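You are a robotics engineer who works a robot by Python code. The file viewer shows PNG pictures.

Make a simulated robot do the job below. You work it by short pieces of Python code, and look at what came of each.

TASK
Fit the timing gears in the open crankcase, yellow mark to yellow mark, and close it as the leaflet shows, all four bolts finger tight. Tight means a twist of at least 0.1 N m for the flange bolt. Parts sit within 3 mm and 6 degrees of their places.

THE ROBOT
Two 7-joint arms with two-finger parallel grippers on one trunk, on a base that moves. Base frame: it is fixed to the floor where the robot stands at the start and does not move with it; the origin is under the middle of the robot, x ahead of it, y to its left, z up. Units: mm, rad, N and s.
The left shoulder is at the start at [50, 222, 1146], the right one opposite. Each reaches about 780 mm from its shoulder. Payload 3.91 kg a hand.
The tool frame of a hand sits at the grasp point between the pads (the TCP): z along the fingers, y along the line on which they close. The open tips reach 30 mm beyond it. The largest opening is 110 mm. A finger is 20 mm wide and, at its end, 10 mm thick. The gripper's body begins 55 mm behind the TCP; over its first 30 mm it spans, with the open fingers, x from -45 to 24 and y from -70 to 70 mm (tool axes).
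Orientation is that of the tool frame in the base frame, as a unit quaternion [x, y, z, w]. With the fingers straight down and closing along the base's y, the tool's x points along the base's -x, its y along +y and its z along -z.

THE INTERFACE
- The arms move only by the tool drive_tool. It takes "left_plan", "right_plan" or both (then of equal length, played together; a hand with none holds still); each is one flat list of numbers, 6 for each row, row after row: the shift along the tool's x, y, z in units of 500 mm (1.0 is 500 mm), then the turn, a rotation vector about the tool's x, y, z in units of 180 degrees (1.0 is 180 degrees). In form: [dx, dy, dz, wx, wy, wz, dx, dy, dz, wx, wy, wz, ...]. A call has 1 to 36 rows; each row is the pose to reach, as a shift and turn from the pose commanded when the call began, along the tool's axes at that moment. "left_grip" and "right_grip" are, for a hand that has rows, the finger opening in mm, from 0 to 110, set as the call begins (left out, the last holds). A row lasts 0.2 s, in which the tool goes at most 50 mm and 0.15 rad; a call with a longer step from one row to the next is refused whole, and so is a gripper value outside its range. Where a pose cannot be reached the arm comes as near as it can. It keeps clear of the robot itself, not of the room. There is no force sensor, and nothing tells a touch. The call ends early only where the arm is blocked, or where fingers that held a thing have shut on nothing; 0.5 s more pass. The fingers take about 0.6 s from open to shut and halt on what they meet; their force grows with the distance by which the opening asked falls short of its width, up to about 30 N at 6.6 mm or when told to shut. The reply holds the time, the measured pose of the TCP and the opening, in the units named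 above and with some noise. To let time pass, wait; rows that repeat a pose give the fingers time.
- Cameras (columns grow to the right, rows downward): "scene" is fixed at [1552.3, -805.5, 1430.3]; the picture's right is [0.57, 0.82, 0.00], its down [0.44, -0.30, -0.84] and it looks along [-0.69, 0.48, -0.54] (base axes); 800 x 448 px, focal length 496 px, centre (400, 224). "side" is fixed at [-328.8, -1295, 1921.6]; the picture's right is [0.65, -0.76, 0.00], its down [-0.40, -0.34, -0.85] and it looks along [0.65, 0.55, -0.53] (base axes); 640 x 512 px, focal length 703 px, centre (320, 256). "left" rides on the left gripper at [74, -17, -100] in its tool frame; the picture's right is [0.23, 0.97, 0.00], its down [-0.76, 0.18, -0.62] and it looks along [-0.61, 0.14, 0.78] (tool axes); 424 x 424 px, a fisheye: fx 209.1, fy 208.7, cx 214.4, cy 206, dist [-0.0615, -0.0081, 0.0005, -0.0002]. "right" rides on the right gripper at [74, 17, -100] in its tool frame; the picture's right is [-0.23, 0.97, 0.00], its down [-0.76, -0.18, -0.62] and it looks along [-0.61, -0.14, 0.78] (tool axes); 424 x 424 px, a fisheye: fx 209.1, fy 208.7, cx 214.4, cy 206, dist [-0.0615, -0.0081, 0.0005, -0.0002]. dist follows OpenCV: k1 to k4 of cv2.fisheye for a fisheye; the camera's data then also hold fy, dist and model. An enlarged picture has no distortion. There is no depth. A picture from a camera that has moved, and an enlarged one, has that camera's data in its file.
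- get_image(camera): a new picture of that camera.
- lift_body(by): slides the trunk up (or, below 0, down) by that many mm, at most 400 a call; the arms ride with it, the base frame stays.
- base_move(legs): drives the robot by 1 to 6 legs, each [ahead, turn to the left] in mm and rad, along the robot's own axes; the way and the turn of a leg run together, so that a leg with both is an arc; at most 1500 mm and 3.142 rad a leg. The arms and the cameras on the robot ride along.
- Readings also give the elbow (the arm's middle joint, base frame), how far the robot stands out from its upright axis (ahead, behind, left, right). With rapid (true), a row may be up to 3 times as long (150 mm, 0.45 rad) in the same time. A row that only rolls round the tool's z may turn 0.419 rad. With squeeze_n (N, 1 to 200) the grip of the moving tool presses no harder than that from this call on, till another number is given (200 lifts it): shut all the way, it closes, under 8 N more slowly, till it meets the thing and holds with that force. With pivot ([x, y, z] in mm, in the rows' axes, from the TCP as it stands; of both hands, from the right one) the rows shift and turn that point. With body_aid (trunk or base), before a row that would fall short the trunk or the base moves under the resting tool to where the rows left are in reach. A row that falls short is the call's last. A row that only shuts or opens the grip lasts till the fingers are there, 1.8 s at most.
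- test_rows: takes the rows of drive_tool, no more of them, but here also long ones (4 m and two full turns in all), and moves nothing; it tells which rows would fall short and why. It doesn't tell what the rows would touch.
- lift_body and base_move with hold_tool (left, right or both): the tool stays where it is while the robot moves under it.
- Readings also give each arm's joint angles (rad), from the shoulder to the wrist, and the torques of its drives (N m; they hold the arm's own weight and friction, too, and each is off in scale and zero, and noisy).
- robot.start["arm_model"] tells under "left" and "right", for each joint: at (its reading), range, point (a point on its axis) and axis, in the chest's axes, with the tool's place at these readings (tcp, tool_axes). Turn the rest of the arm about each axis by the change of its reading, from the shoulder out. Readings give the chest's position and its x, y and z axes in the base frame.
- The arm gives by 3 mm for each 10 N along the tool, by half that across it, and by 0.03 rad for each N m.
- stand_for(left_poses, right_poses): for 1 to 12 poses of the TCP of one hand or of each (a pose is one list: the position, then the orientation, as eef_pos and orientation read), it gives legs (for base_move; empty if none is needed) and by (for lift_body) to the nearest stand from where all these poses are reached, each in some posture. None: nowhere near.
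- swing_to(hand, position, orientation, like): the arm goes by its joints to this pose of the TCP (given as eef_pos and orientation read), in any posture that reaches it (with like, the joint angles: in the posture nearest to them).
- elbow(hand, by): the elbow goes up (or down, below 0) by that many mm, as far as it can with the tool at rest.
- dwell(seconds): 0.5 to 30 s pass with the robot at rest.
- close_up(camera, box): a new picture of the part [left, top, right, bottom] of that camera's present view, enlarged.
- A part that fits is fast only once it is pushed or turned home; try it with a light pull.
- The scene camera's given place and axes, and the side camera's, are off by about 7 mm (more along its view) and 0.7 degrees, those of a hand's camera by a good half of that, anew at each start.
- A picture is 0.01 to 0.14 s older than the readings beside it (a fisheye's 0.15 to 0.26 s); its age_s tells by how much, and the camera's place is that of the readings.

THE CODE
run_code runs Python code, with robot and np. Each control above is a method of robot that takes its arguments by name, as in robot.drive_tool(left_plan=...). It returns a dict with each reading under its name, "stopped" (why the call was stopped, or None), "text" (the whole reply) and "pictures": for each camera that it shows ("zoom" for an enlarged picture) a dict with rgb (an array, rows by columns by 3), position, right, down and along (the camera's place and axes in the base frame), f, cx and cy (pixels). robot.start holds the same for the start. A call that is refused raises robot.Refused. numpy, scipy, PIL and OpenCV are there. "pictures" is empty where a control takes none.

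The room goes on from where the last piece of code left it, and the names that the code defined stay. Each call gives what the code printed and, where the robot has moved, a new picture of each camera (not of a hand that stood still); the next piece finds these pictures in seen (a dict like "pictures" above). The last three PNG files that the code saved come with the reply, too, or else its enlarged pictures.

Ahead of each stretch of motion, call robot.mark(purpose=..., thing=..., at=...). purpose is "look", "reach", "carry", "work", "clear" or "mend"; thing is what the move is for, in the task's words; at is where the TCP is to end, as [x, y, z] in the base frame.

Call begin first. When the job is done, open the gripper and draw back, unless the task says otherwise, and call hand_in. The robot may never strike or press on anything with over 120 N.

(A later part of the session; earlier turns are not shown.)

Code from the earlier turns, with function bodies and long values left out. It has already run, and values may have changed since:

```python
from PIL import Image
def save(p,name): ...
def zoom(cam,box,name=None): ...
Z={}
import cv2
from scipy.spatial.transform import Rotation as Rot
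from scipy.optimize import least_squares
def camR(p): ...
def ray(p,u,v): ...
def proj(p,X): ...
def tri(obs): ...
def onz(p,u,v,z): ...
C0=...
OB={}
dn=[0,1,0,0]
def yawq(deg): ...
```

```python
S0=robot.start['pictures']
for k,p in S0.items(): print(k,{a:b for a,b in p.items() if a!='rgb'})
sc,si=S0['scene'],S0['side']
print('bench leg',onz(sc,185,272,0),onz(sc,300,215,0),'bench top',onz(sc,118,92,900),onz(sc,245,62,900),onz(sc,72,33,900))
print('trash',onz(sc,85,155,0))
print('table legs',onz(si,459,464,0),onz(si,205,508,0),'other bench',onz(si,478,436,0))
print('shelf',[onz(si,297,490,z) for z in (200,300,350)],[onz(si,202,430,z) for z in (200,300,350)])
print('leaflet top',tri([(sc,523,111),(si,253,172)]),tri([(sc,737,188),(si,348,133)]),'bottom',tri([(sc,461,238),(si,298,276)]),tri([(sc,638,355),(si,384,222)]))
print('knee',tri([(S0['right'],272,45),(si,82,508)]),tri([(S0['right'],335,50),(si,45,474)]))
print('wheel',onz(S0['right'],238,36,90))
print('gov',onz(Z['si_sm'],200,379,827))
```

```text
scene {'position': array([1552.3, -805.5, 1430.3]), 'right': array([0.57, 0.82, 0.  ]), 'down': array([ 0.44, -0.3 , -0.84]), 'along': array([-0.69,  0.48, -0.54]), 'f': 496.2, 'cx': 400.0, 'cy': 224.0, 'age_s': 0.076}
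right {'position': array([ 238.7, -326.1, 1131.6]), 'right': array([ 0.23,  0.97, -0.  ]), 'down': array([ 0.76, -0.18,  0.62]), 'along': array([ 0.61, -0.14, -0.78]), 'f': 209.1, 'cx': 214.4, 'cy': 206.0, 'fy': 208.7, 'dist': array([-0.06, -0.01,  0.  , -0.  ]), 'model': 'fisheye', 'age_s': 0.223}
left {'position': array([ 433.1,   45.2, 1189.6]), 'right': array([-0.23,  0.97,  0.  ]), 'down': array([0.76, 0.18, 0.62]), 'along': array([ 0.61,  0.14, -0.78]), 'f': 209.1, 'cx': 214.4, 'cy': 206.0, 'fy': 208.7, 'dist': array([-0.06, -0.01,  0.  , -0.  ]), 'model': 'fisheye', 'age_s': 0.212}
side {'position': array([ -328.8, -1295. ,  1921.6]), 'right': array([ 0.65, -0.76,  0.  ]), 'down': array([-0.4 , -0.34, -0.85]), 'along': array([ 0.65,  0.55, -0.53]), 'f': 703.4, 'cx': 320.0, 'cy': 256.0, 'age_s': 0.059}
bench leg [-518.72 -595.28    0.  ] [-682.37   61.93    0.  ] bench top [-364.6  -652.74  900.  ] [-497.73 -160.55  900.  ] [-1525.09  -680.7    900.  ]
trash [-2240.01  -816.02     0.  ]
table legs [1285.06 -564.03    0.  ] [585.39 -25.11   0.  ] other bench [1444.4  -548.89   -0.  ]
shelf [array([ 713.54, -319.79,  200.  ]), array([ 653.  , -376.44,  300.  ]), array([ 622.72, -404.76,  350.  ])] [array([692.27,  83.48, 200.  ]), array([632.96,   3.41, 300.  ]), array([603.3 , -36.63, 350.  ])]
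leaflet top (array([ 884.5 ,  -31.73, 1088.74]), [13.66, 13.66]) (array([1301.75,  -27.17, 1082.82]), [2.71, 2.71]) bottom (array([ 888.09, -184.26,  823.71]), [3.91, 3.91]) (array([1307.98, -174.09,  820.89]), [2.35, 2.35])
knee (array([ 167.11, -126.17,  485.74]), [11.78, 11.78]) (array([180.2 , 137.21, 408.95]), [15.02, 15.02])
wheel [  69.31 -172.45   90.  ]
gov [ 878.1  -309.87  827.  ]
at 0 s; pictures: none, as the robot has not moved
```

```python
for i in range(3):
    r=robot.get_image(camera='left'); print([k for k in r.keys()],r['text'][:300]); print(r['pictures']['left']['position'],np.round(r['pictures']['left']['along'],4).tolist())
r=robot.test_rows(left_plan=[0,0,0,0,0,0]); print(r.keys(),r['text'])
def zon(p,u,v,xy):
    o,d=ray(p,u,v); t=np.dot(np.array(xy[:2])-o[:2],d[:2])/np.dot(d[:2],d[:2]); return o+t*d
a=Z['sc_case']
top=zon(a,331,60,[969.8,-489]); print('top',top)
print('collar',zon(a,344,302,top))
print('gov pin top / shoulder', [onz(a,456,254,z) for z in (930,940,950)],[onz(a,457,319,z) for z in (900,905,910)])
print('mark dir crank',onz(a,331,48,top[2])-onz(a,330.5,59,top[2]))
s=Z['sc_sm']; c=onz(s,444,296,838.3); m=onz(s,394,294,838.3); print('cg mark',m-c,np.degrees(np.arctan2(*(m-c)[1::-1])))
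print('hub r',np.linalg.norm(onz(s,498,297,838.3)-c),'bore',np.linalg.norm(onz(s,481,297,838.3)-c))
Z['sc_cr']=zoom('scene',[335,245,400,290],'a.png')
Z['si_cr']=zoom('side',[385,255,425,290],'b.png')
```

```text
['stopped', 'text', 'taken', 'pictures'] taken
[ 433.1   45.2 1189.6] [0.6052, 0.1441, -0.7829]
['stopped', 'text', 'taken', 'pictures'] taken
[ 433.1   45.2 1189.6] [0.6052, 0.1441, -0.7829]
['stopped', 'text', 'taken', 'pictures'] taken
[ 433.1   45.2 1189.6] [0.6052, 0.1441, -0.7829]
dict_keys(['stopped', 'text', 'every row is in reach', 'pictures']) every row is in reach
top [ 968.94 -490.59 1019.96]
collar [ 968.76 -490.93  913.06]
gov pin top / shoulder [array([ 986.57, -452.07,  930.  ]), array([ 997.88, -459.14,  940.  ]), array([1009.18, -466.2 ,  950.  ])] [array([ 987.41, -452.84,  900.  ]), array([ 992.73, -456.16,  905.  ]), array([ 998.06, -459.49,  910.  ])]
mark dir crank [-6.27  3.83  0.  ]
cg mark [ -8.2  -10.47   0.  ] -128.08515002264284
hub r 14.393414822830243 bore 9.847663734065552
at 0 s; pictures: scene, side, a.png, b.png
```

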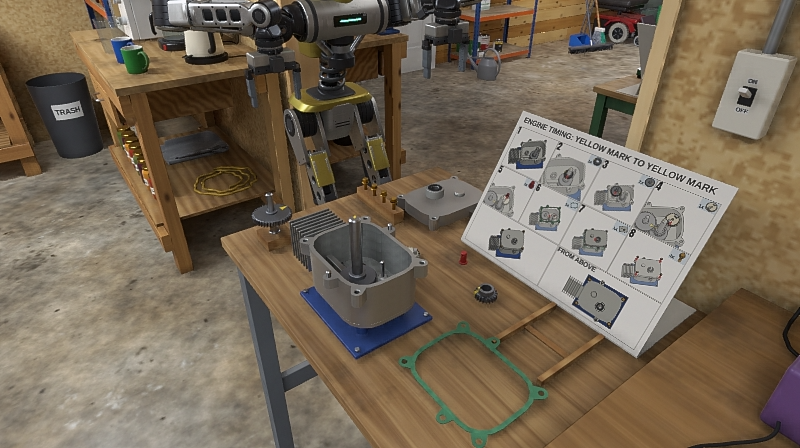

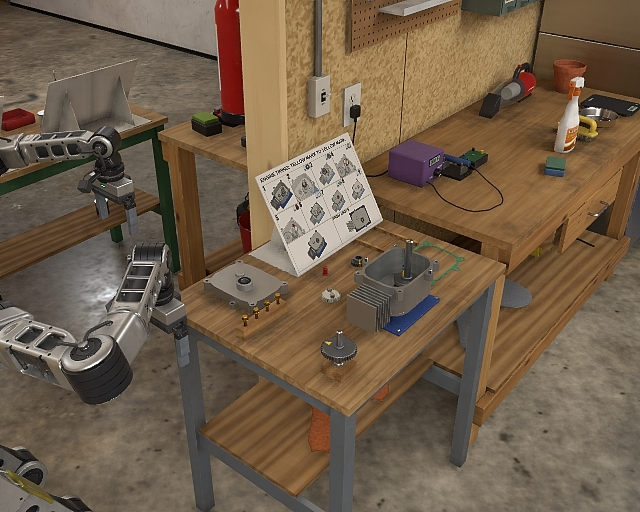

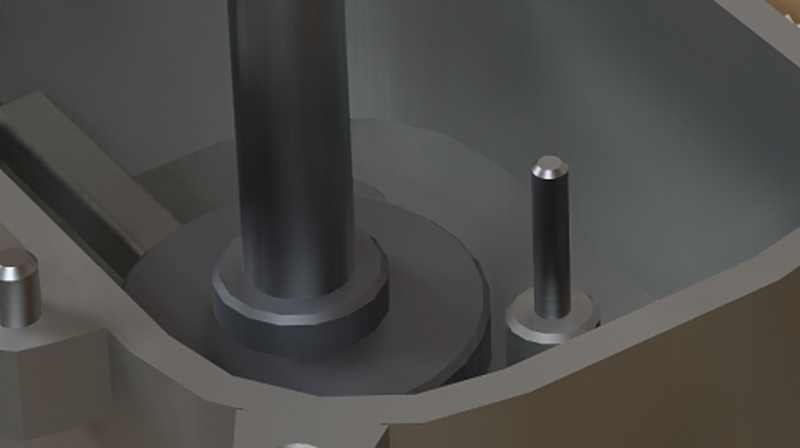

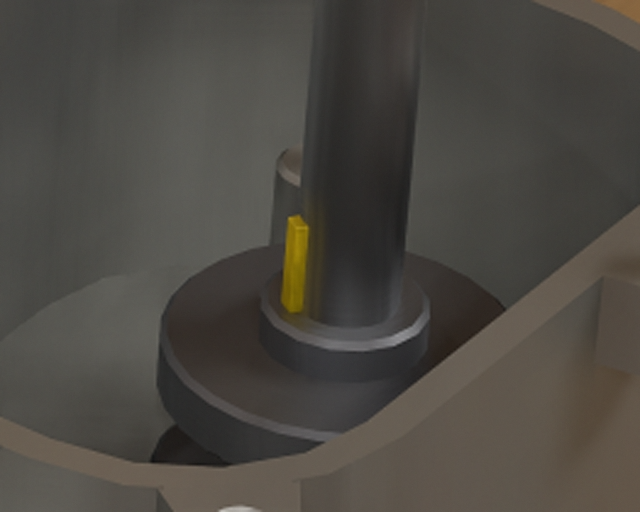

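```python
p=zoom('right',[0,90,130,310],'a.png')
print('red thing',onz(S0['right'],50,168,0),onz(S0['right'],88,222,0),onz(S0['right'],37,135,0))
print('scene floor limits',onz(sc,0,448,0),onz(sc,0,200,0), 'side', onz(si,640,512,0),onz(si,320,512,0))
print('kettle',onz(sc,205,60,900))
zoom('scene',[60,0,340,160],'b.png')
```

```text
red thing [  428.23 -1735.7      0.  ] [ 1035.06 -1661.06     0.  ] [  105.75 -1720.19     0.  ]
scene floor limits [   71.28 -1310.43     0.  ] [-1820.61 -1299.88     0.  ] side [ 1492.12 -1117.88     0.  ] [ 817.36 -322.67    0.  ]
kettle [-621.56 -285.33  900.  ]
at 0 s; pictures: a.png, b.png
```

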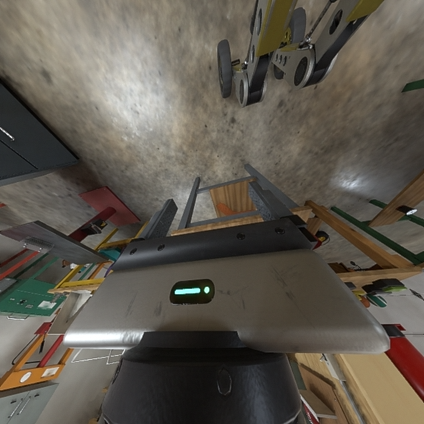

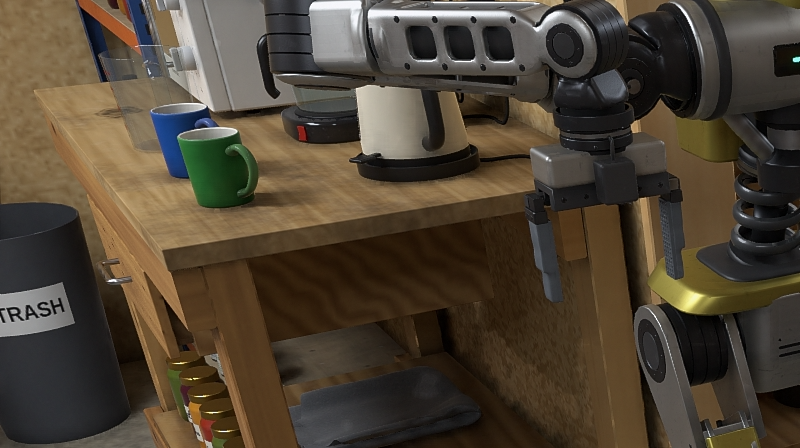

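```python
p=zoom('right',[12,170,92,270],'a.png')
print({a:b for a,b in p.items() if a!='rgb'})
# mark the swept limit of the elbow
im=p['rgb'].copy()
for x in range(300,1400,100):
    for z,c in((0,(0,255,0)),(800,(255,255,0)),(1300,(255,0,0))):
        u=proj(p,[x,-1560,z]); cv2.circle(im,(int(u[0]),int(u[1])),2,c,-1)
Image.fromarray(im).resize((848,848)).save('a.png')
```

```text
{'position': array([ 238.7, -326.1, 1131.6]), 'right': array([ 0.23,  0.97, -0.  ]), 'down': array([ 0.76, -0.18,  0.62]), 'along': array([ 0.61, -0.14, -0.78]), 'f': 338.1, 'cx': 655.2, 'cy': 162.1, 'age_s': 0.223}
at 0 s; pictures: a.png
```

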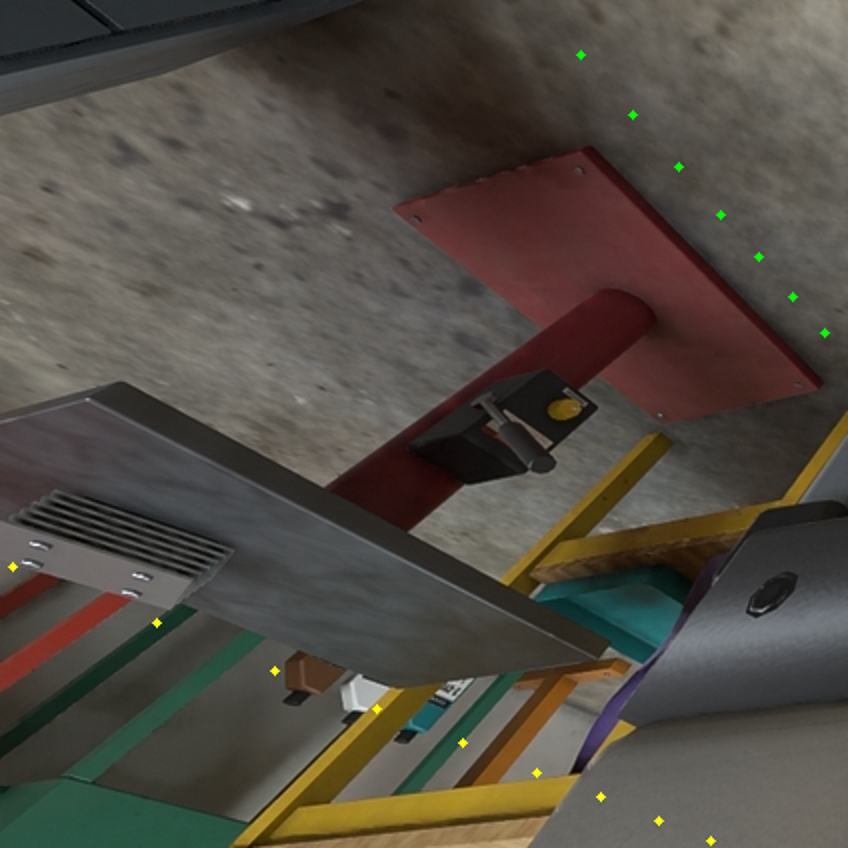

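```python
def simlegs(legs,p0):
    x,y,h=p0; out=[]
    for d,a in legs:
        for i in range(50):
            h+=a/100; x+=d/50*np.cos(h); y+=d/50*np.sin(h); h+=a/100; out.append((x,y,h))
    return np.array(out)
def mk(v): return [[100,-1.4],[v[0],0],[200*1.4,1.4],[v[1],0],[150*np.pi/2,np.pi/2],[50,0]]
s=least_squares(lambda v:simlegs(mk(v),(0.7,2.5,0))[-1,:2]-[975,-795],[800,400]); legs=[[float(a),float(b)] for a,b in mk(s.x)]
P=simlegs(legs,(0.7,2.5,0)); print(legs,'min dist corner',np.hypot(P[:,0]-575,P[:,1]+613).min(),'ymin',P[:,1].min())
robot.mark(purpose='reach',thing='crankshaft timing gear',at=[1319,-483,1122])
r=robot.lift_body(by=90); print(r['text'])
r=robot.base_move(legs=legs); print(r['text']); LAST=r
```

```text
[[100.0, -1.4], [783.6058529896236, 0.0], [280.0, 1.4], [423.61863304760675, 0.0], [235.61944901923448, 1.5707963267948966], [50.0, 0.0]] min dist corner 382.02900825773185 ymin -995.0061686803257
t: 1.6
left_eef_pos: [505.5, 62.1, 1175.9]
left_orientation: [0.0, 1.0, 0.0, 0.0]
left_gripper_width: 110.3
left_joint angles: [1.881, 0.284, -1.62, 1.236, -1.3, 1.705, -2.178]
left_joint torques: [12.95, 0.15, 4.78, -0.46, -0.11, 0.17, -0.31]
left_elbow: [328.2, 283.2, 1323.4]
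right_eef_pos: [311.8, -346.9, 1120.9]
right_orientation: [0.0, 1.0, 0.0, 0.001]
right_gripper_width: 110.0
right_joint angles: [-0.154, 1.761, 0.351, 2.206, -1.304, 1.614, -2.452]
right_joint torques: [5.86, 9.39, 4.27, -2.6, 0.08, 0.16, -0.07]
right_elbow: [81.1, -513.8, 1294.7]
trunk travel left (down, up): [-478.0, 5.0]
robot x, y, heading: [0.7, 2.5, -0.0]
stands out: [554.0, 293.0, 350.0, 582.0]
chest position: [1.1, 0.8, 1235.6]
chest axes: [[1.0, 0.0, -0.0001], [0.0, 1.0, 0.0001], [0.0001, -0.0001, 1.0]]
t: 19.4
left_eef_pos: [956.3, -276.8, 1177.7]
left_orientation: [-0.696, 0.718, -0.001, -0.001]
left_gripper_width: 110.3
left_joint angles: [1.881, 0.283, -1.616, 1.234, -1.302, 1.709, -2.178]
left_joint torques: [12.11, 0.37, 4.34, -0.53, -0.16, 0.1, -0.19]
left_elbow: [727.6, -447.8, 1322.2]
right_eef_pos: [1359.2, -483.4, 1121.2]
right_orientation: [-0.695, 0.719, 0.0, 0.0]
right_gripper_width: 110.0
right_joint angles: [-0.152, 1.763, 0.349, 2.206, -1.304, 1.613, -2.452]
right_joint torques: [5.32, 9.12, 4.09, -2.17, 0.01, 0.03, -0.05]
right_elbow: [1516.6, -722.4, 1295.2]
trunk travel left (down, up): [-477.0, 6.0]
robot x, y, heading: [1005.8, -784.7, 1.54]
stands out: [554.0, 293.0, 350.0, 582.0]
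chest position: [1005.4, -784.4, 1234.3]
chest axes: [[0.0319, 0.9995, -0.0007], [-0.9995, 0.0319, 0.0], [0.0, 0.0007, 1.0]]
cut short: leg 3, 5
at 19 s; pictures: scene, right, left, side
```

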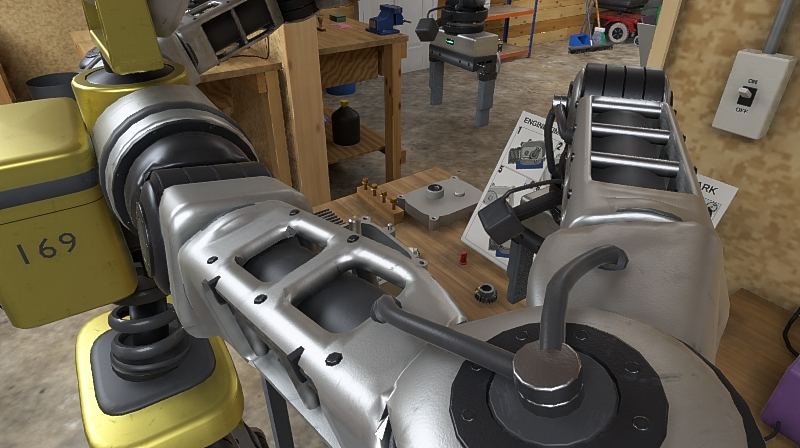

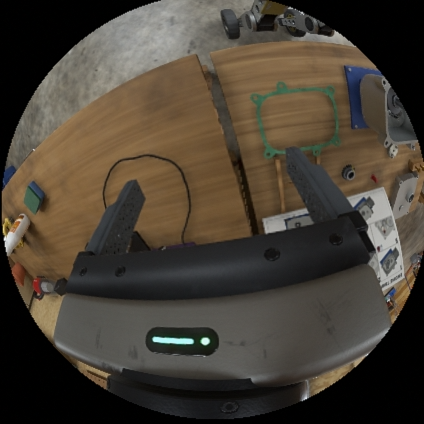

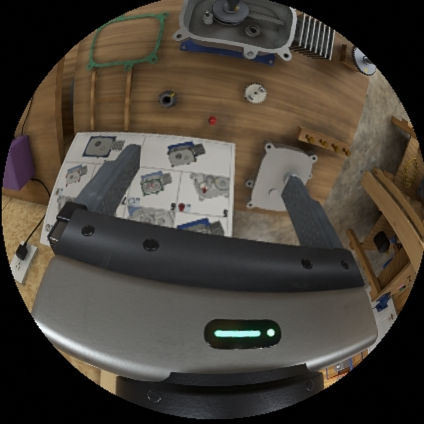

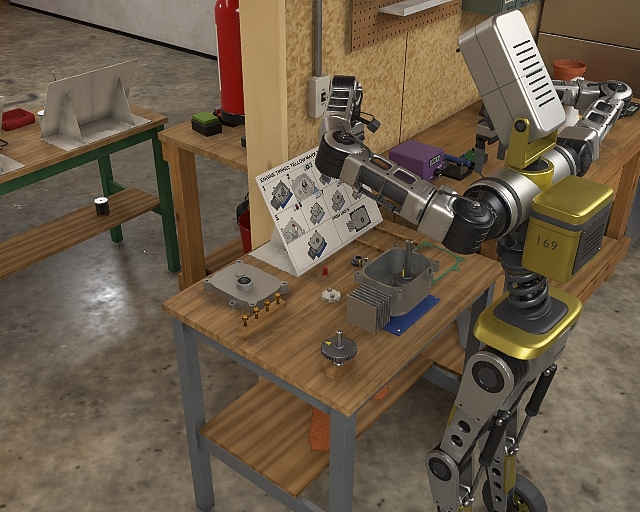

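```python
def zat(cam,X,half,name=None,p0=None):
    # enlarged picture around base point X; half = half-size in source pixels
    if p0 is None: p0=robot.get_image(camera=cam)['pictures'][cam]
    u,v=proj(p0,X); H,W=p0['rgb'].shape[:2]
    hv=half*H/W
    u=np.clip(u,half,W-half); v=np.clip(v,hv,H-hv)
    return zoom(cam,[u-half,v-hv,u+half,v+hv],name)
def big(p,name,k=2):
    im=p['rgb'] if isinstance(p,dict) else p
    Image.fromarray(cv2.resize(im,None,fx=k,fy=k,interpolation=cv2.INTER_CUBIC)).save(name)
Z['L1_case']=zoom('left',[180,0,300,70]); big(Z['L1_case'],'a.png')
Z['L1_gov']=zat('left',[878,-310,827],22); big(Z['L1_gov'],'b.png')
Z['L1_cg']=zat('left',[1057,-268,830],22); big(Z['L1_cg'],'c.png')
for k in ('L1_case','L1_gov','L1_cg'): print({a:b for a,b in Z[k].items() if a!='rgb'})
```

```text
{'position': array([ 970.6, -351.8, 1279.1]), 'right': array([-0.98, -0.2 ,  0.  ]), 'down': array([-0.15,  0.77,  0.62]), 'along': array([-0.12,  0.61, -0.78]), 'f': 172.2, 'cx': 54.6, 'cy': 369.1, 'age_s': 0.229}
{'position': array([ 970.6, -351.8, 1279.1]), 'right': array([-0.98, -0.2 ,  0.  ]), 'down': array([-0.15,  0.77,  0.62]), 'along': array([-0.12,  0.61, -0.78]), 'f': 1243.0, 'cx': -67.6, 'cy': 988.6, 'age_s': 0.229}
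{'position': array([ 970.6, -351.8, 1279.1]), 'right': array([-0.98, -0.2 ,  0.  ]), 'down': array([-0.15,  0.77,  0.62]), 'along': array([-0.12,  0.61, -0.78]), 'f': 1240.5, 'cx': 551.0, 'cy': 963.4, 'age_s': 0.229}
at 19 s; pictures: a.png, b.png, c.png
```

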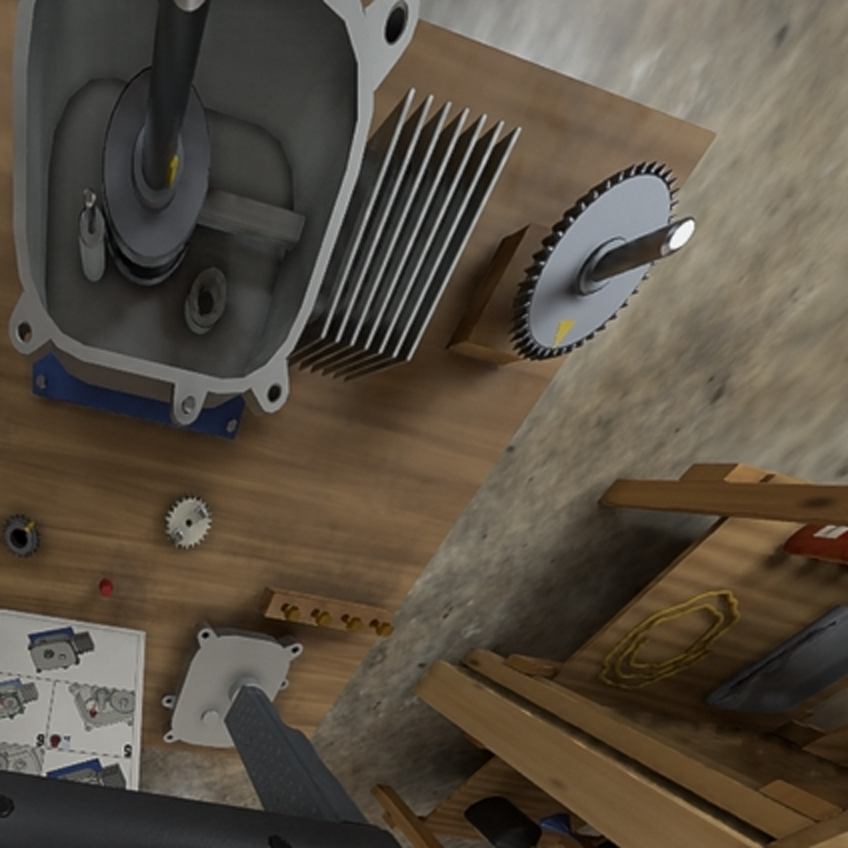

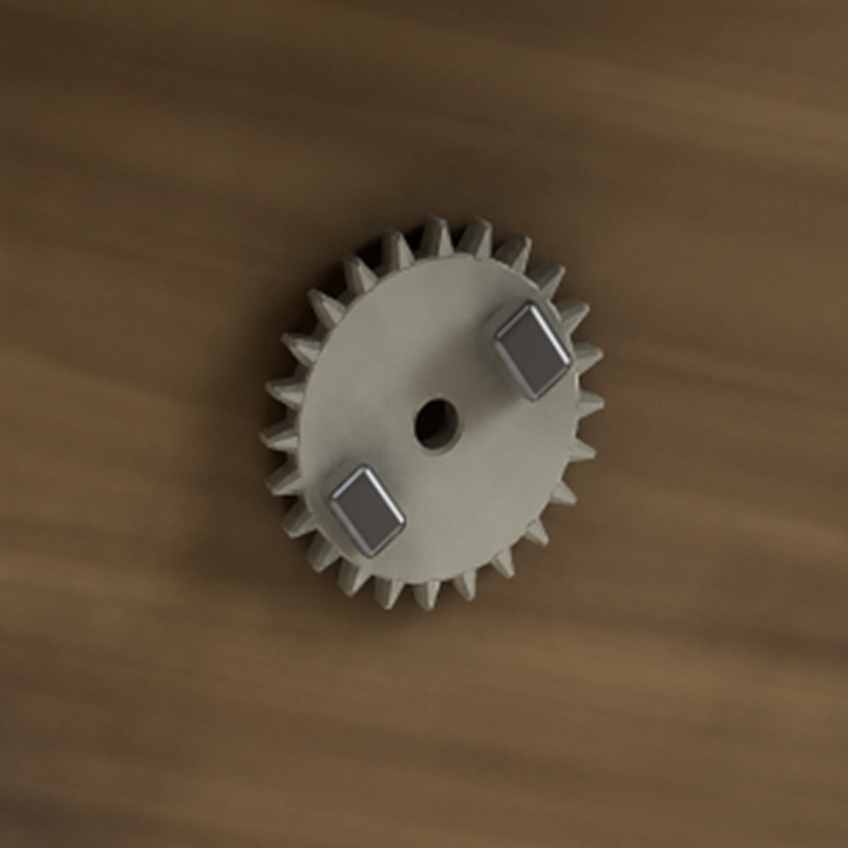

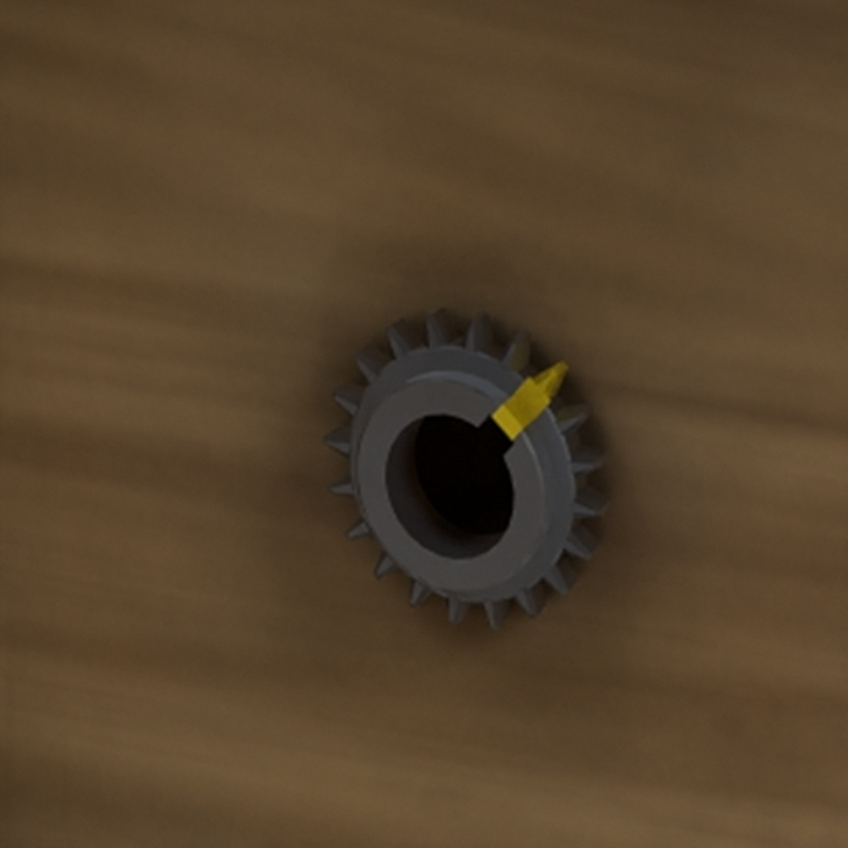

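```python
AM=robot.start['arm_model']
def fk_chest(h,q,full=False):
    m=AM[h]; R=np.eye(3); t=np.zeros(3); pts=[]
    for i in range(7):
        a=np.array(m['axis'][i],float); a/=np.linalg.norm(a); c=np.array(m['point'][i],float)
        pts.append(R@c+t)
        Ri=Rot.from_rotvec(a*(q[i]-m['at'][i])).as_matrix()
        t=R@(c-Ri@c)+t; R=R@Ri
    T=Rot.from_matrix(np.array(m['tool_axes'],float).T).as_matrix()
    o=(R@np.array(m['tcp'])+t,R@T)
    return o+(pts,) if full else o
def chest(r): return np.array(r['chest position'],float),Rot.from_matrix(np.array(r['chest axes'],float).T).as_matrix()
def fk(h,r):
    c,C=chest(r); p,R=fk_chest(h,r[h+'_joint angles']); return c+C@p,C@R
def meas(h,r): return np.array(r[h+'_eef_pos'],float),Rot.from_quat(r[h+'_orientation']).as_matrix()
MOUNT0={}
for h in('left','right'):
    for r,pics in((robot.start,S0),(LAST,None)):
        pc=pics[h] if pics else robot.get_image(camera=h)['pictures'][h]
        p,R=meas(h,r); t=R.T@(pc['position']-p); M=Rot.from_matrix(R.T@camR(pc))
        print(h,t,np.round(M.as_rotvec(),4).tolist(),'fk',fk(h,r)[0],'meas',p,list(r[h+'_orientation']))
    MOUNT0[h]=(t,M.as_matrix())
CAL0={c:(np.array(S0[c]['position'],float),Rot.from_matrix(camR(S0[c])).as_matrix()) for c in('scene','side')}; CAL0.update(MOUNT0)
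CAL=dict(CAL0)
for h in('left','right'):
    p,R=meas(h,LAST); ims=[]
    for s in(-1,1):
        z=zat(h,p+R@[0,s*55,15],25); Z[f'{h}_f{s}']=z; im=cv2.resize(z['rgb'],None,fx=1.5,fy=1.5,interpolation=cv2.INTER_CUBIC)
        for x in(-10,10):
            for zz in(30,0):
                u=proj(z,p+R@[x,s*55,zz])*1.5; cv2.circle(im,(int(u[0]),int(u[1])),3,(255,0,0),-1)
        ims.append(im)
    Image.fromarray(np.hstack(ims)).save(h+'.png')
```

```text
left [  73.1  -18.4 -102.3] [-0.5678, -0.4471, 1.2864] fk [ 506.25   63.42 1088.48] meas [ 506.2   63.6 1087.3] [0.0, 1.0, 0.0, 0.0]
left [  74.81  -16.63 -101.19] [-0.5695, -0.4531, 1.2882] fk [ 957.85 -276.77 1176.61] meas [ 956.3 -276.8 1177.7] [-0.696, 0.718, -0.001, -0.001]
right [ 72.7   18.1  -99.65] [-0.4746, -0.6014, 1.7257] fk [ 312.53 -344.85 1032.5 ] meas [ 311.6 -344.2 1032.1] [0.0, 1.0, 0.0, 0.001]
right [ 71.84  17.67 -99.7 ] [-0.4786, -0.603, 1.721] fk [1360.72 -483.32 1121.  ] meas [1359.2 -483.4 1121.2] [-0.695, 0.719, 0.0, 0.0]
at 19 s; pictures: left.png, right.png
```

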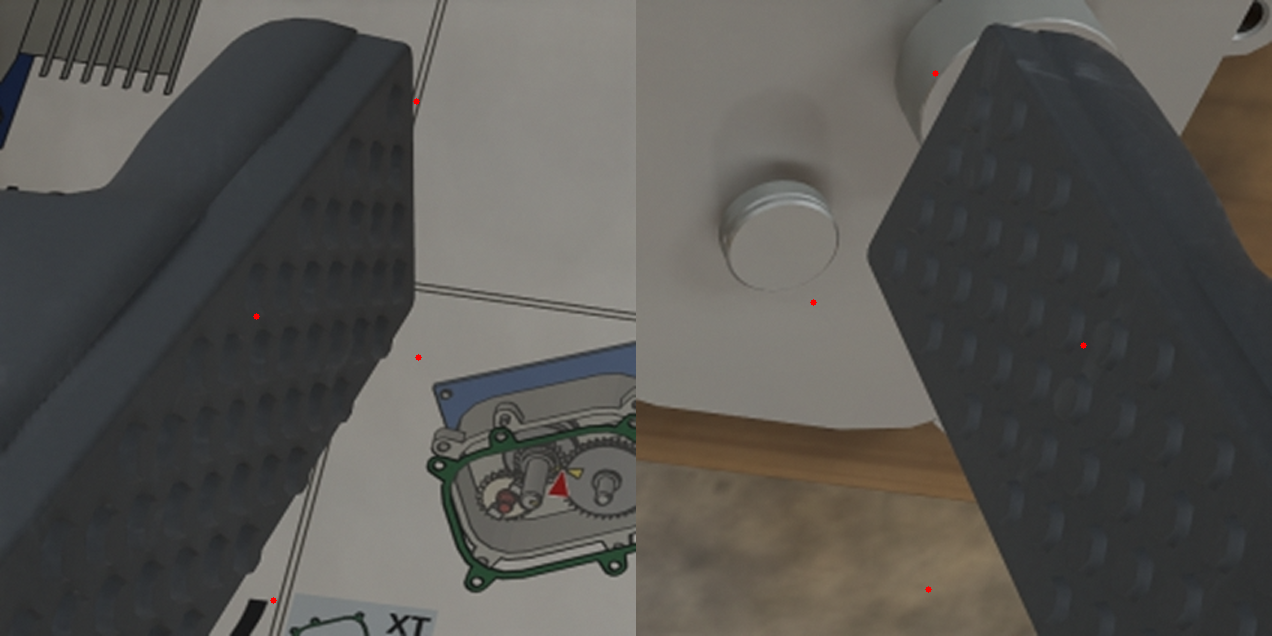

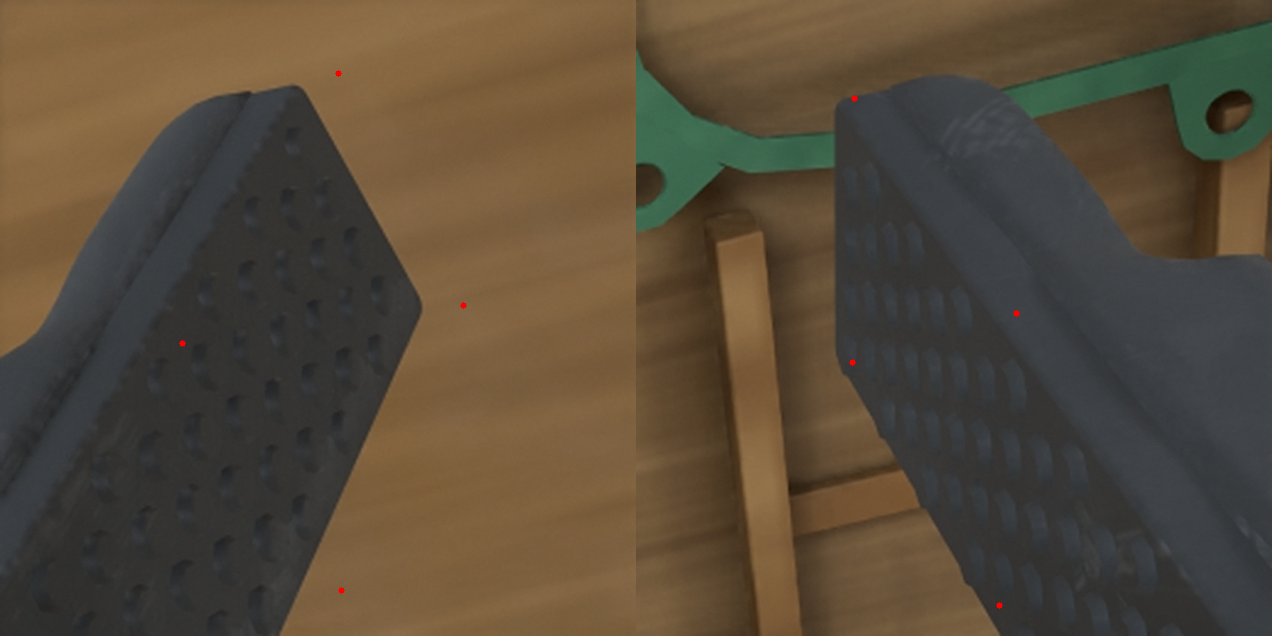

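```python
# given mounts from the start model
for h in('left','right'):
    p,R=fk_chest(h,AM[h]['at']); p=p+[0,0,1146]
    MOUNT0[h]=(R.T@(S0[h]['position']-p),Rot.from_matrix(R.T@camR(S0[h])).as_matrix()); print(h,MOUNT0[h][0])
CAL0.update(MOUNT0); CAL=dict(CAL0)
def tcp_of(p,h):
    t,M=MOUNT0[h]; R=Rot.from_matrix(camR(p)).as_matrix()@M.T; return np.array(p['position'])-R@t,R
def pose(h): return tcp_of(robot.get_image(camera=h)['pictures'][h],h)
pl,Rl=pose('left');pr,Rr=pose('right'); print(pl,pr,Rl.T@(pr-pl))
pl,Rl=tcp_of(S0['left'],'left');pr,Rr=tcp_of(S0['right'],'right'); print(Rl.T@(pr-pl))
for k,p in Z.items():
    p['cam']='scene' if abs(p['position'][0]-1552.3)<.1 else 'side' if abs(p['position'][0]+328.8)<.1 else 'right' if k.startswith('right') else 'left'
def zoom(cam,box,name=None):
    p=robot.close_up(camera=cam,box=[float(b) for b in box])['pictures']['zoom']; p=dict(p); p['cam']=cam
    if name: save(p,name)
    return p
def full(cam):
    p=dict(robot.get_image(camera=cam)['pictures'][cam]); p['cam']=cam; return p
def cal(p):
    c=p['cam']; q=dict(p)
    if c in('scene','side'): o,R=CAL[c]
    else:
        P,Rt=tcp_of(p,c); o=P+Rt@CAL[c][0]; R=Rt@CAL[c][1]
    q['position']=o; q['right'],q['down'],q['along']=R.T; return q
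def zat(cam,X,half,name=None,p0=None):
    if p0 is None: p0=full(cam)
    u,v=proj(cal(p0),X); H,W=p0['rgb'].shape[:2]; hv=half*H/W
    u=np.clip(u,half,W-half); v=np.clip(v,hv,H-hv)
    return zoom(cam,[u-half,v-hv,u+half,v+hv],name)
def zmm(cam,X,mm,name=None,p0=None):
    # enlarged picture that holds a ball of radius mm round X
    if p0 is None: p0=full(cam)
    q=cal(p0); d=np.array(X,float)-q['position']; L=np.linalg.norm(d); H,W=p0['rgb'].shape[:2]
    return zat(cam,X,mm/L*p0['f']*W/H*1.05,name,p0)
def ortho(p,c,half,n=700):
    # top-down picture of plane z=c[2]; x to the right, y up
    q=cal(p); s=np.linspace(-half,half,n); X,Y=np.meshgrid(c[0]+s,c[1]-s)
    uv=proj(q,np.c_[X.ravel(),Y.ravel(),np.full(X.size,c[2])]).reshape(n,n,2).astype(np.float32)
    return cv2.remap(p['rgb'],uv[...,0],uv[...,1],cv2.INTER_CUBIC)
def grid(im,c,half,step):
    im=im.copy(); n=im.shape[0]; k=(n-1)/2/half
    for x in np.arange(np.ceil((c[0]-half)/step)*step,c[0]+half,step):
        u=int(round((x-c[0]+half)*k)); cv2.putText(im,'%d'%x,(u-14,12),0,.4,(0,255,255))
        for y in np.arange(np.ceil((c[1]-half)/step)*step,c[1]+half,step):
            v=int(round((c[1]+half-y)*k)); cv2.drawMarker(im,(u,v),(0,255,255),0,5,1); cv2.putText(im,'%d'%y,(0,v+4),0,.4,(0,255,255))
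    return im
def gam(im,g=0.7): return (255*(im/255.)**g).astype(np.uint8)
def show(ims,name,cols=3):
    ims=list(ims); 
    while len(ims)%cols and len(ims)>cols: ims.append(np.zeros_like(ims[0]))
    rows=[np.hstack(ims[i:i+cols]) for i in range(0,len(ims),cols)]
    Image.fromarray(np.vstack(rows)).save(name)
PT={k:tri(o)[0] for k,o in OB.items()}
p0=full('left'); ims=[]
for k in('A','B','C','D','d1','cg_top','red_top','cam_top','cov_h1','cov_h2','b1','b4'):
    z=zmm('left',PT[k],22,p0=p0); Z['L1_'+k]=z; ims.append(grid(gam(ortho(z,PT[k],18,320)),PT[k],18,10))
show(ims,'a.png',4)
```

```text
left [  72.97  -18.4  -101.52]
right [ 73.71  19.02 -99.51]
[ 954.87 -278.   1177.73] [1360.43 -481.33 1121.53] [ 189.44 -412.22   56.31]
[ 193.8  -408.76   55.98]
at 19 s; pictures: a.png
```

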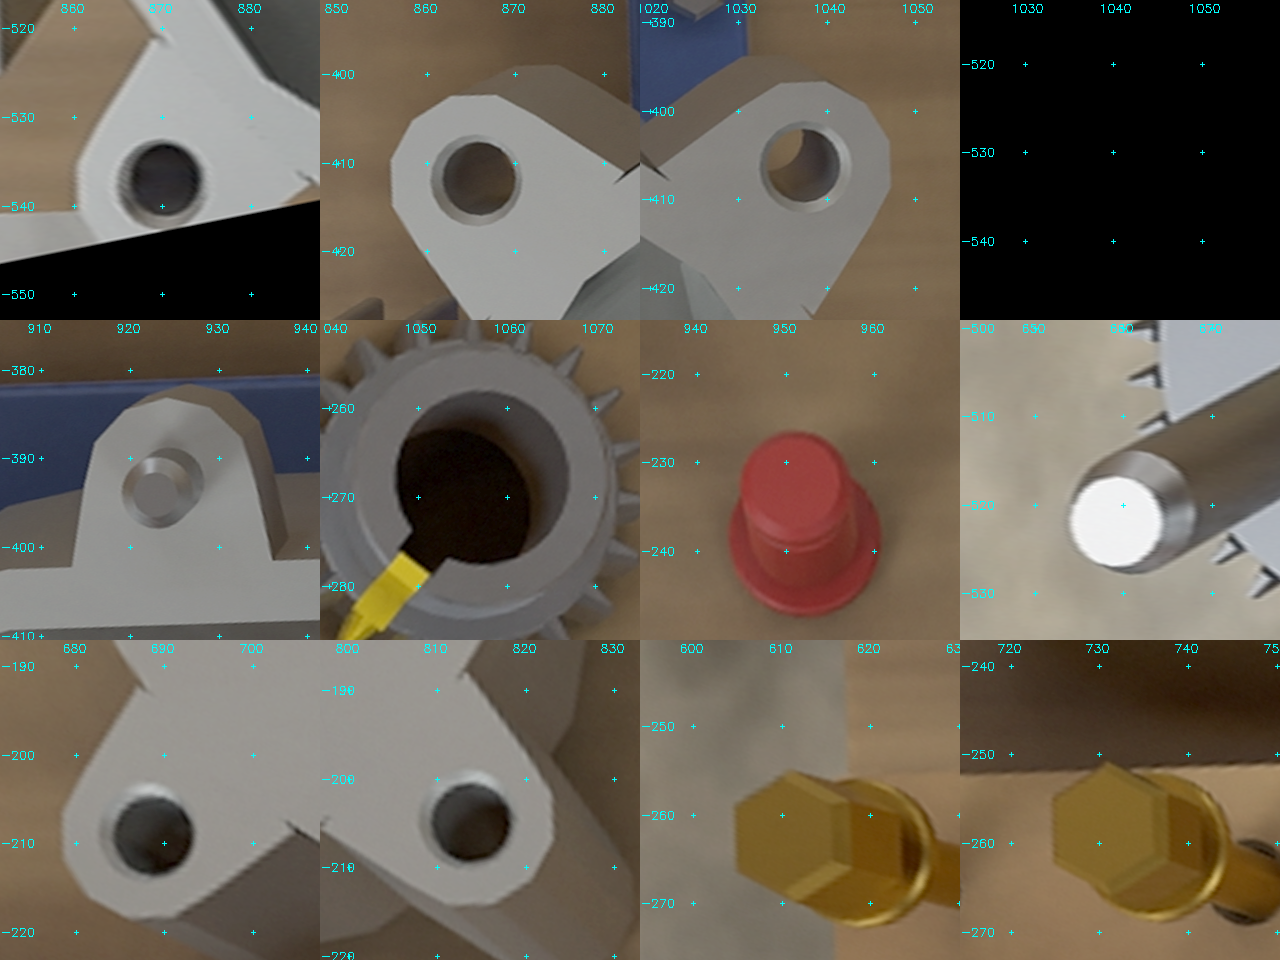

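```python
from scipy.ndimage import map_coordinates, gaussian_filter
def nomM(r,d,a): return Rot.from_matrix(np.array([r,d,a],float).T).as_matrix()
MOUNT0['left']=(np.array([74,-17.3,-100.7]),Rot.from_rotvec([-0.5687,-0.450,1.2873]).as_matrix())
MOUNT0['right']=(np.array([73.6,17.4,-99.8]),Rot.from_rotvec([-0.4766,-0.6022,1.7233]).as_matrix())
CAL0.update(MOUNT0); CAL=dict(CAL0)
STP0={};STP={};CUR={};LOG=[]
def station(r,hands=('left','right')):
    LOG.append({k:v for k,v in r.items() if k!='pictures'})
    for h in hands:
        k=(h,len(LOG)-1); CUR[h]=k; STP0[k]=meas(h,r); STP[k]=STP0[k]
station(LAST)
for k,p in Z.items():
    if p['cam'] in CUR: p['st']=CUR[p['cam']]
def zoom(cam,box,name=None):
    p=dict(robot.close_up(camera=cam,box=[float(b) for b in box])['pictures']['zoom']); p['cam']=cam; p['st']=CUR.get(cam)
    if name: save(p,name)
    return p
def full(cam):
    p=dict(robot.get_image(camera=cam)['pictures'][cam]); p['cam']=cam; p['st']=CUR.get(cam); return p
def cal(p):
    c=p['cam']; q=dict(p)
    if c in('scene','side'): o,R=CAL[c]
    else:
        P,Rt=STP[p['st']]; o=P+Rt@CAL[c][0]; R=Rt@CAL[c][1]
    q['position']=o; q['right'],q['down'],q['along']=R.T; return q
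def circ(p,c,r,search=3,rtol=0.08,half=None,n=320,arcs=None,pol=0):
    # find circle of radius about r in plane z=c[2] near c; gives centre, radius, overlay
    c=np.array(c,float); half=half or r+search+3; N=400; k=(N-1)/2/half
    im=ortho(p,c,half,N); g=gaussian_filter(np.log(im.astype(float)+12),(0.15*k,0.15*k,0))
    gy,gx=np.gradient(g,axis=(0,1)); 
    th=np.radians(np.arange(0,360,4.) if arcs is None else np.concatenate([np.arange(a,b,3.) for a,b in arcs])); cs,sn=np.cos(th),np.sin(th)
    def score(X,Y,Rr,order=0):
        u=(X[:,None]+Rr[:,None]*cs+half)*k; v=(half-Y[:,None]-Rr[:,None]*sn)*k
        d=np.stack([map_coordinates(gx[...,i],[v,u],order=order)*cs-map_coordinates(gy[...,i],[v,u],order=order)*sn for i in range(3)])*k
        d=np.sqrt((d**2).mean(0)) if pol==0 else np.maximum(pol*d.mean(0),0)
        return np.sqrt(d+0.02).mean(1)
    s=np.arange(-search,search+.01,0.2); rs=np.arange(r*(1-rtol),r*(1+rtol)+.01,0.2)
    G=[a.ravel() for a in np.meshgrid(s,s,rs)]; i=score(*G).argmax(); b=[a[i] for a in G]
    s=np.arange(-.24,.25,.04); G=[a.ravel() for a in np.meshgrid(s+b[0],s+b[1],s+b[2])]; i=score(*G,order=1).argmax(); b=[a[i] for a in G]
    o=cv2.resize(gam(im),(n,n),interpolation=cv2.INTER_AREA); kk=(n-1)/2/half
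    for t in th[::2]: cv2.circle(o,(int(round((b[0]+b[2]*np.cos(t)+half)*kk)),int(round((half-b[1]-b[2]*np.sin(t))*kk))),1,(0,255,0),-1)
    return c+[b[0],b[1],0],b[2],o
def addob(name,p,X):
    u=proj(cal(p),X); OB.setdefault(name,[]); OB[name]=[o for o in OB[name] if not(o[0]['cam']==p['cam'] and o[0].get('st')==p.get('st'))]+[(p,*u)]
    PT.setdefault(name,np.array(X,float))
RAD={'A':5.2,'B':5.2,'C':5.2,'D':5.2,'d1':2.5,'d2':2.5,'crank':7.2,'cg_top':9.8,'red_top':4.5,'cam_top':5.1,'cov_h1':5.6,'cov_h2':5.6,'cov_h3':5.6,'cov_boss':16.5,'cov_cap':11,'g_A':5,'g_C':5,'g_D':5,'g_d2':4.6,'g_B':5,'g_d1':4.6}
def find(cam,names,search=3,pics=None,name='a.png',cols=4):
    p0=full(cam) if pics is None else None; out={};ims=[]
    for k in names:
        z=pics[k] if pics else zmm(cam,PT[k],max(RAD[k]+search+6,np.linalg.norm(PT[k]-p0['position'])*0.06 if cam in CUR else 0),p0=p0)
        c,r,o=circ(z,PT[k],RAD[k],search); cv2.putText(o,k,(3,14),0,.5,(255,255,0)); ims.append(o); out[k]=(z,c)
        print(k,c,'d',(c-PT[k])[:2],'r %.2f'%r)
    show(ims,name,cols); return out
PT['g_B']=onz(Z['sc_gas'],360,35,828);PT['g_d1']=onz(Z['sc_gas'],464,89,828)
OB['g_B']=[(Z['sc_gas'],360,35)];OB['g_d1']=[(Z['sc_gas'],464,89)]
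FL=find('left',['A','B','C','d1','cg_top','red_top','cam_top','cov_h1','cov_h2','cov_cap','g_A','g_B','g_C','g_D','g_d1','g_d2'],5)
FR=find('right',['B','C','D','d1','cg_top','red_top','g_A','g_B','g_C','g_D','g_d1','g_d2'],7,name='b.png')
```

```text
A [ 870.59 -538.27  941.92] d [ 0.92 -3.48] r 4.90
B [ 866.19 -412.63  941.99] d [ 0.24 -3.  ] r 4.74
C [1037.28 -406.25  942.3 ] d [ 0.36 -0.76] r 4.54
d1 [ 918.72 -389.63  953.14] d [-4.6   2.76] r 2.62
cg_top [1057.3  -268.08  838.32] d [ 0.36 -0.04] r 9.74
red_top [ 951.36 -232.    842.6 ] d [-0.2  -0.04] r 4.98
cam_top [ 659.79 -522.39  934.08] d [ 0.2  -5.24] r 5.25
cov_h1 [ 688.71 -209.51  844.42] d [-0.76 -4.44] r 4.91
cov_h2 [ 814.22 -205.    844.45] d [-0.56 -2.64] r 4.91
cov_cap [761.44 -87.84 853.12] d [-1.56 -4.56] r 11.88
g_A [1107.03 -487.7   821.98] d [ 2.36 -0.04] r 4.36
g_B [1103.62 -362.08  828.  ] d [2.36 2.4 ] r 4.48
g_C [1275.02 -357.13  827.74] d [2.52 1.76] r 4.72
g_D [1278.94 -482.54  819.49] d [3.96 1.12] r 4.80
g_d1 [1161.36 -344.3   828.  ] d [2.96 2.64] r 4.39
g_d2 [1221.54 -500.25  819.52] d [3.64 0.6 ] r 4.59
B [ 868.47 -402.87  941.99] d [2.52 6.76] r 4.54
C [1039.2  -404.81  942.3 ] d [2.28 0.68] r 5.02
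D [1041.99 -530.01  942.61] d [1.28 0.8 ] r 4.90
d1 [ 928.44 -395.35  953.14] d [ 5.12 -2.96] r 2.38
cg_top [1060.14 -268.56  838.32] d [ 3.2  -0.52] r 9.62
red_top [ 958.8  -237.56  842.6 ] d [ 7.24 -5.6 ] r 4.78
g_A [1106.79 -487.1   821.98] d [2.12 0.56] r 4.52
g_B [1103.34 -361.2   828.  ] d [2.08 3.28] r 4.60
g_C [1275.74 -358.69  827.74] d [3.24 0.2 ] r 4.56
g_D [1278.3  -483.46  819.49] d [3.32 0.2 ] r 4.72
g_d1 [1160.88 -343.86  828.  ] d [2.48 3.08] r 4.43
g_d2 [1220.98 -500.65  819.52] d [3.08 0.2 ] r 4.63
at 19 s; pictures: a.png, b.png
```

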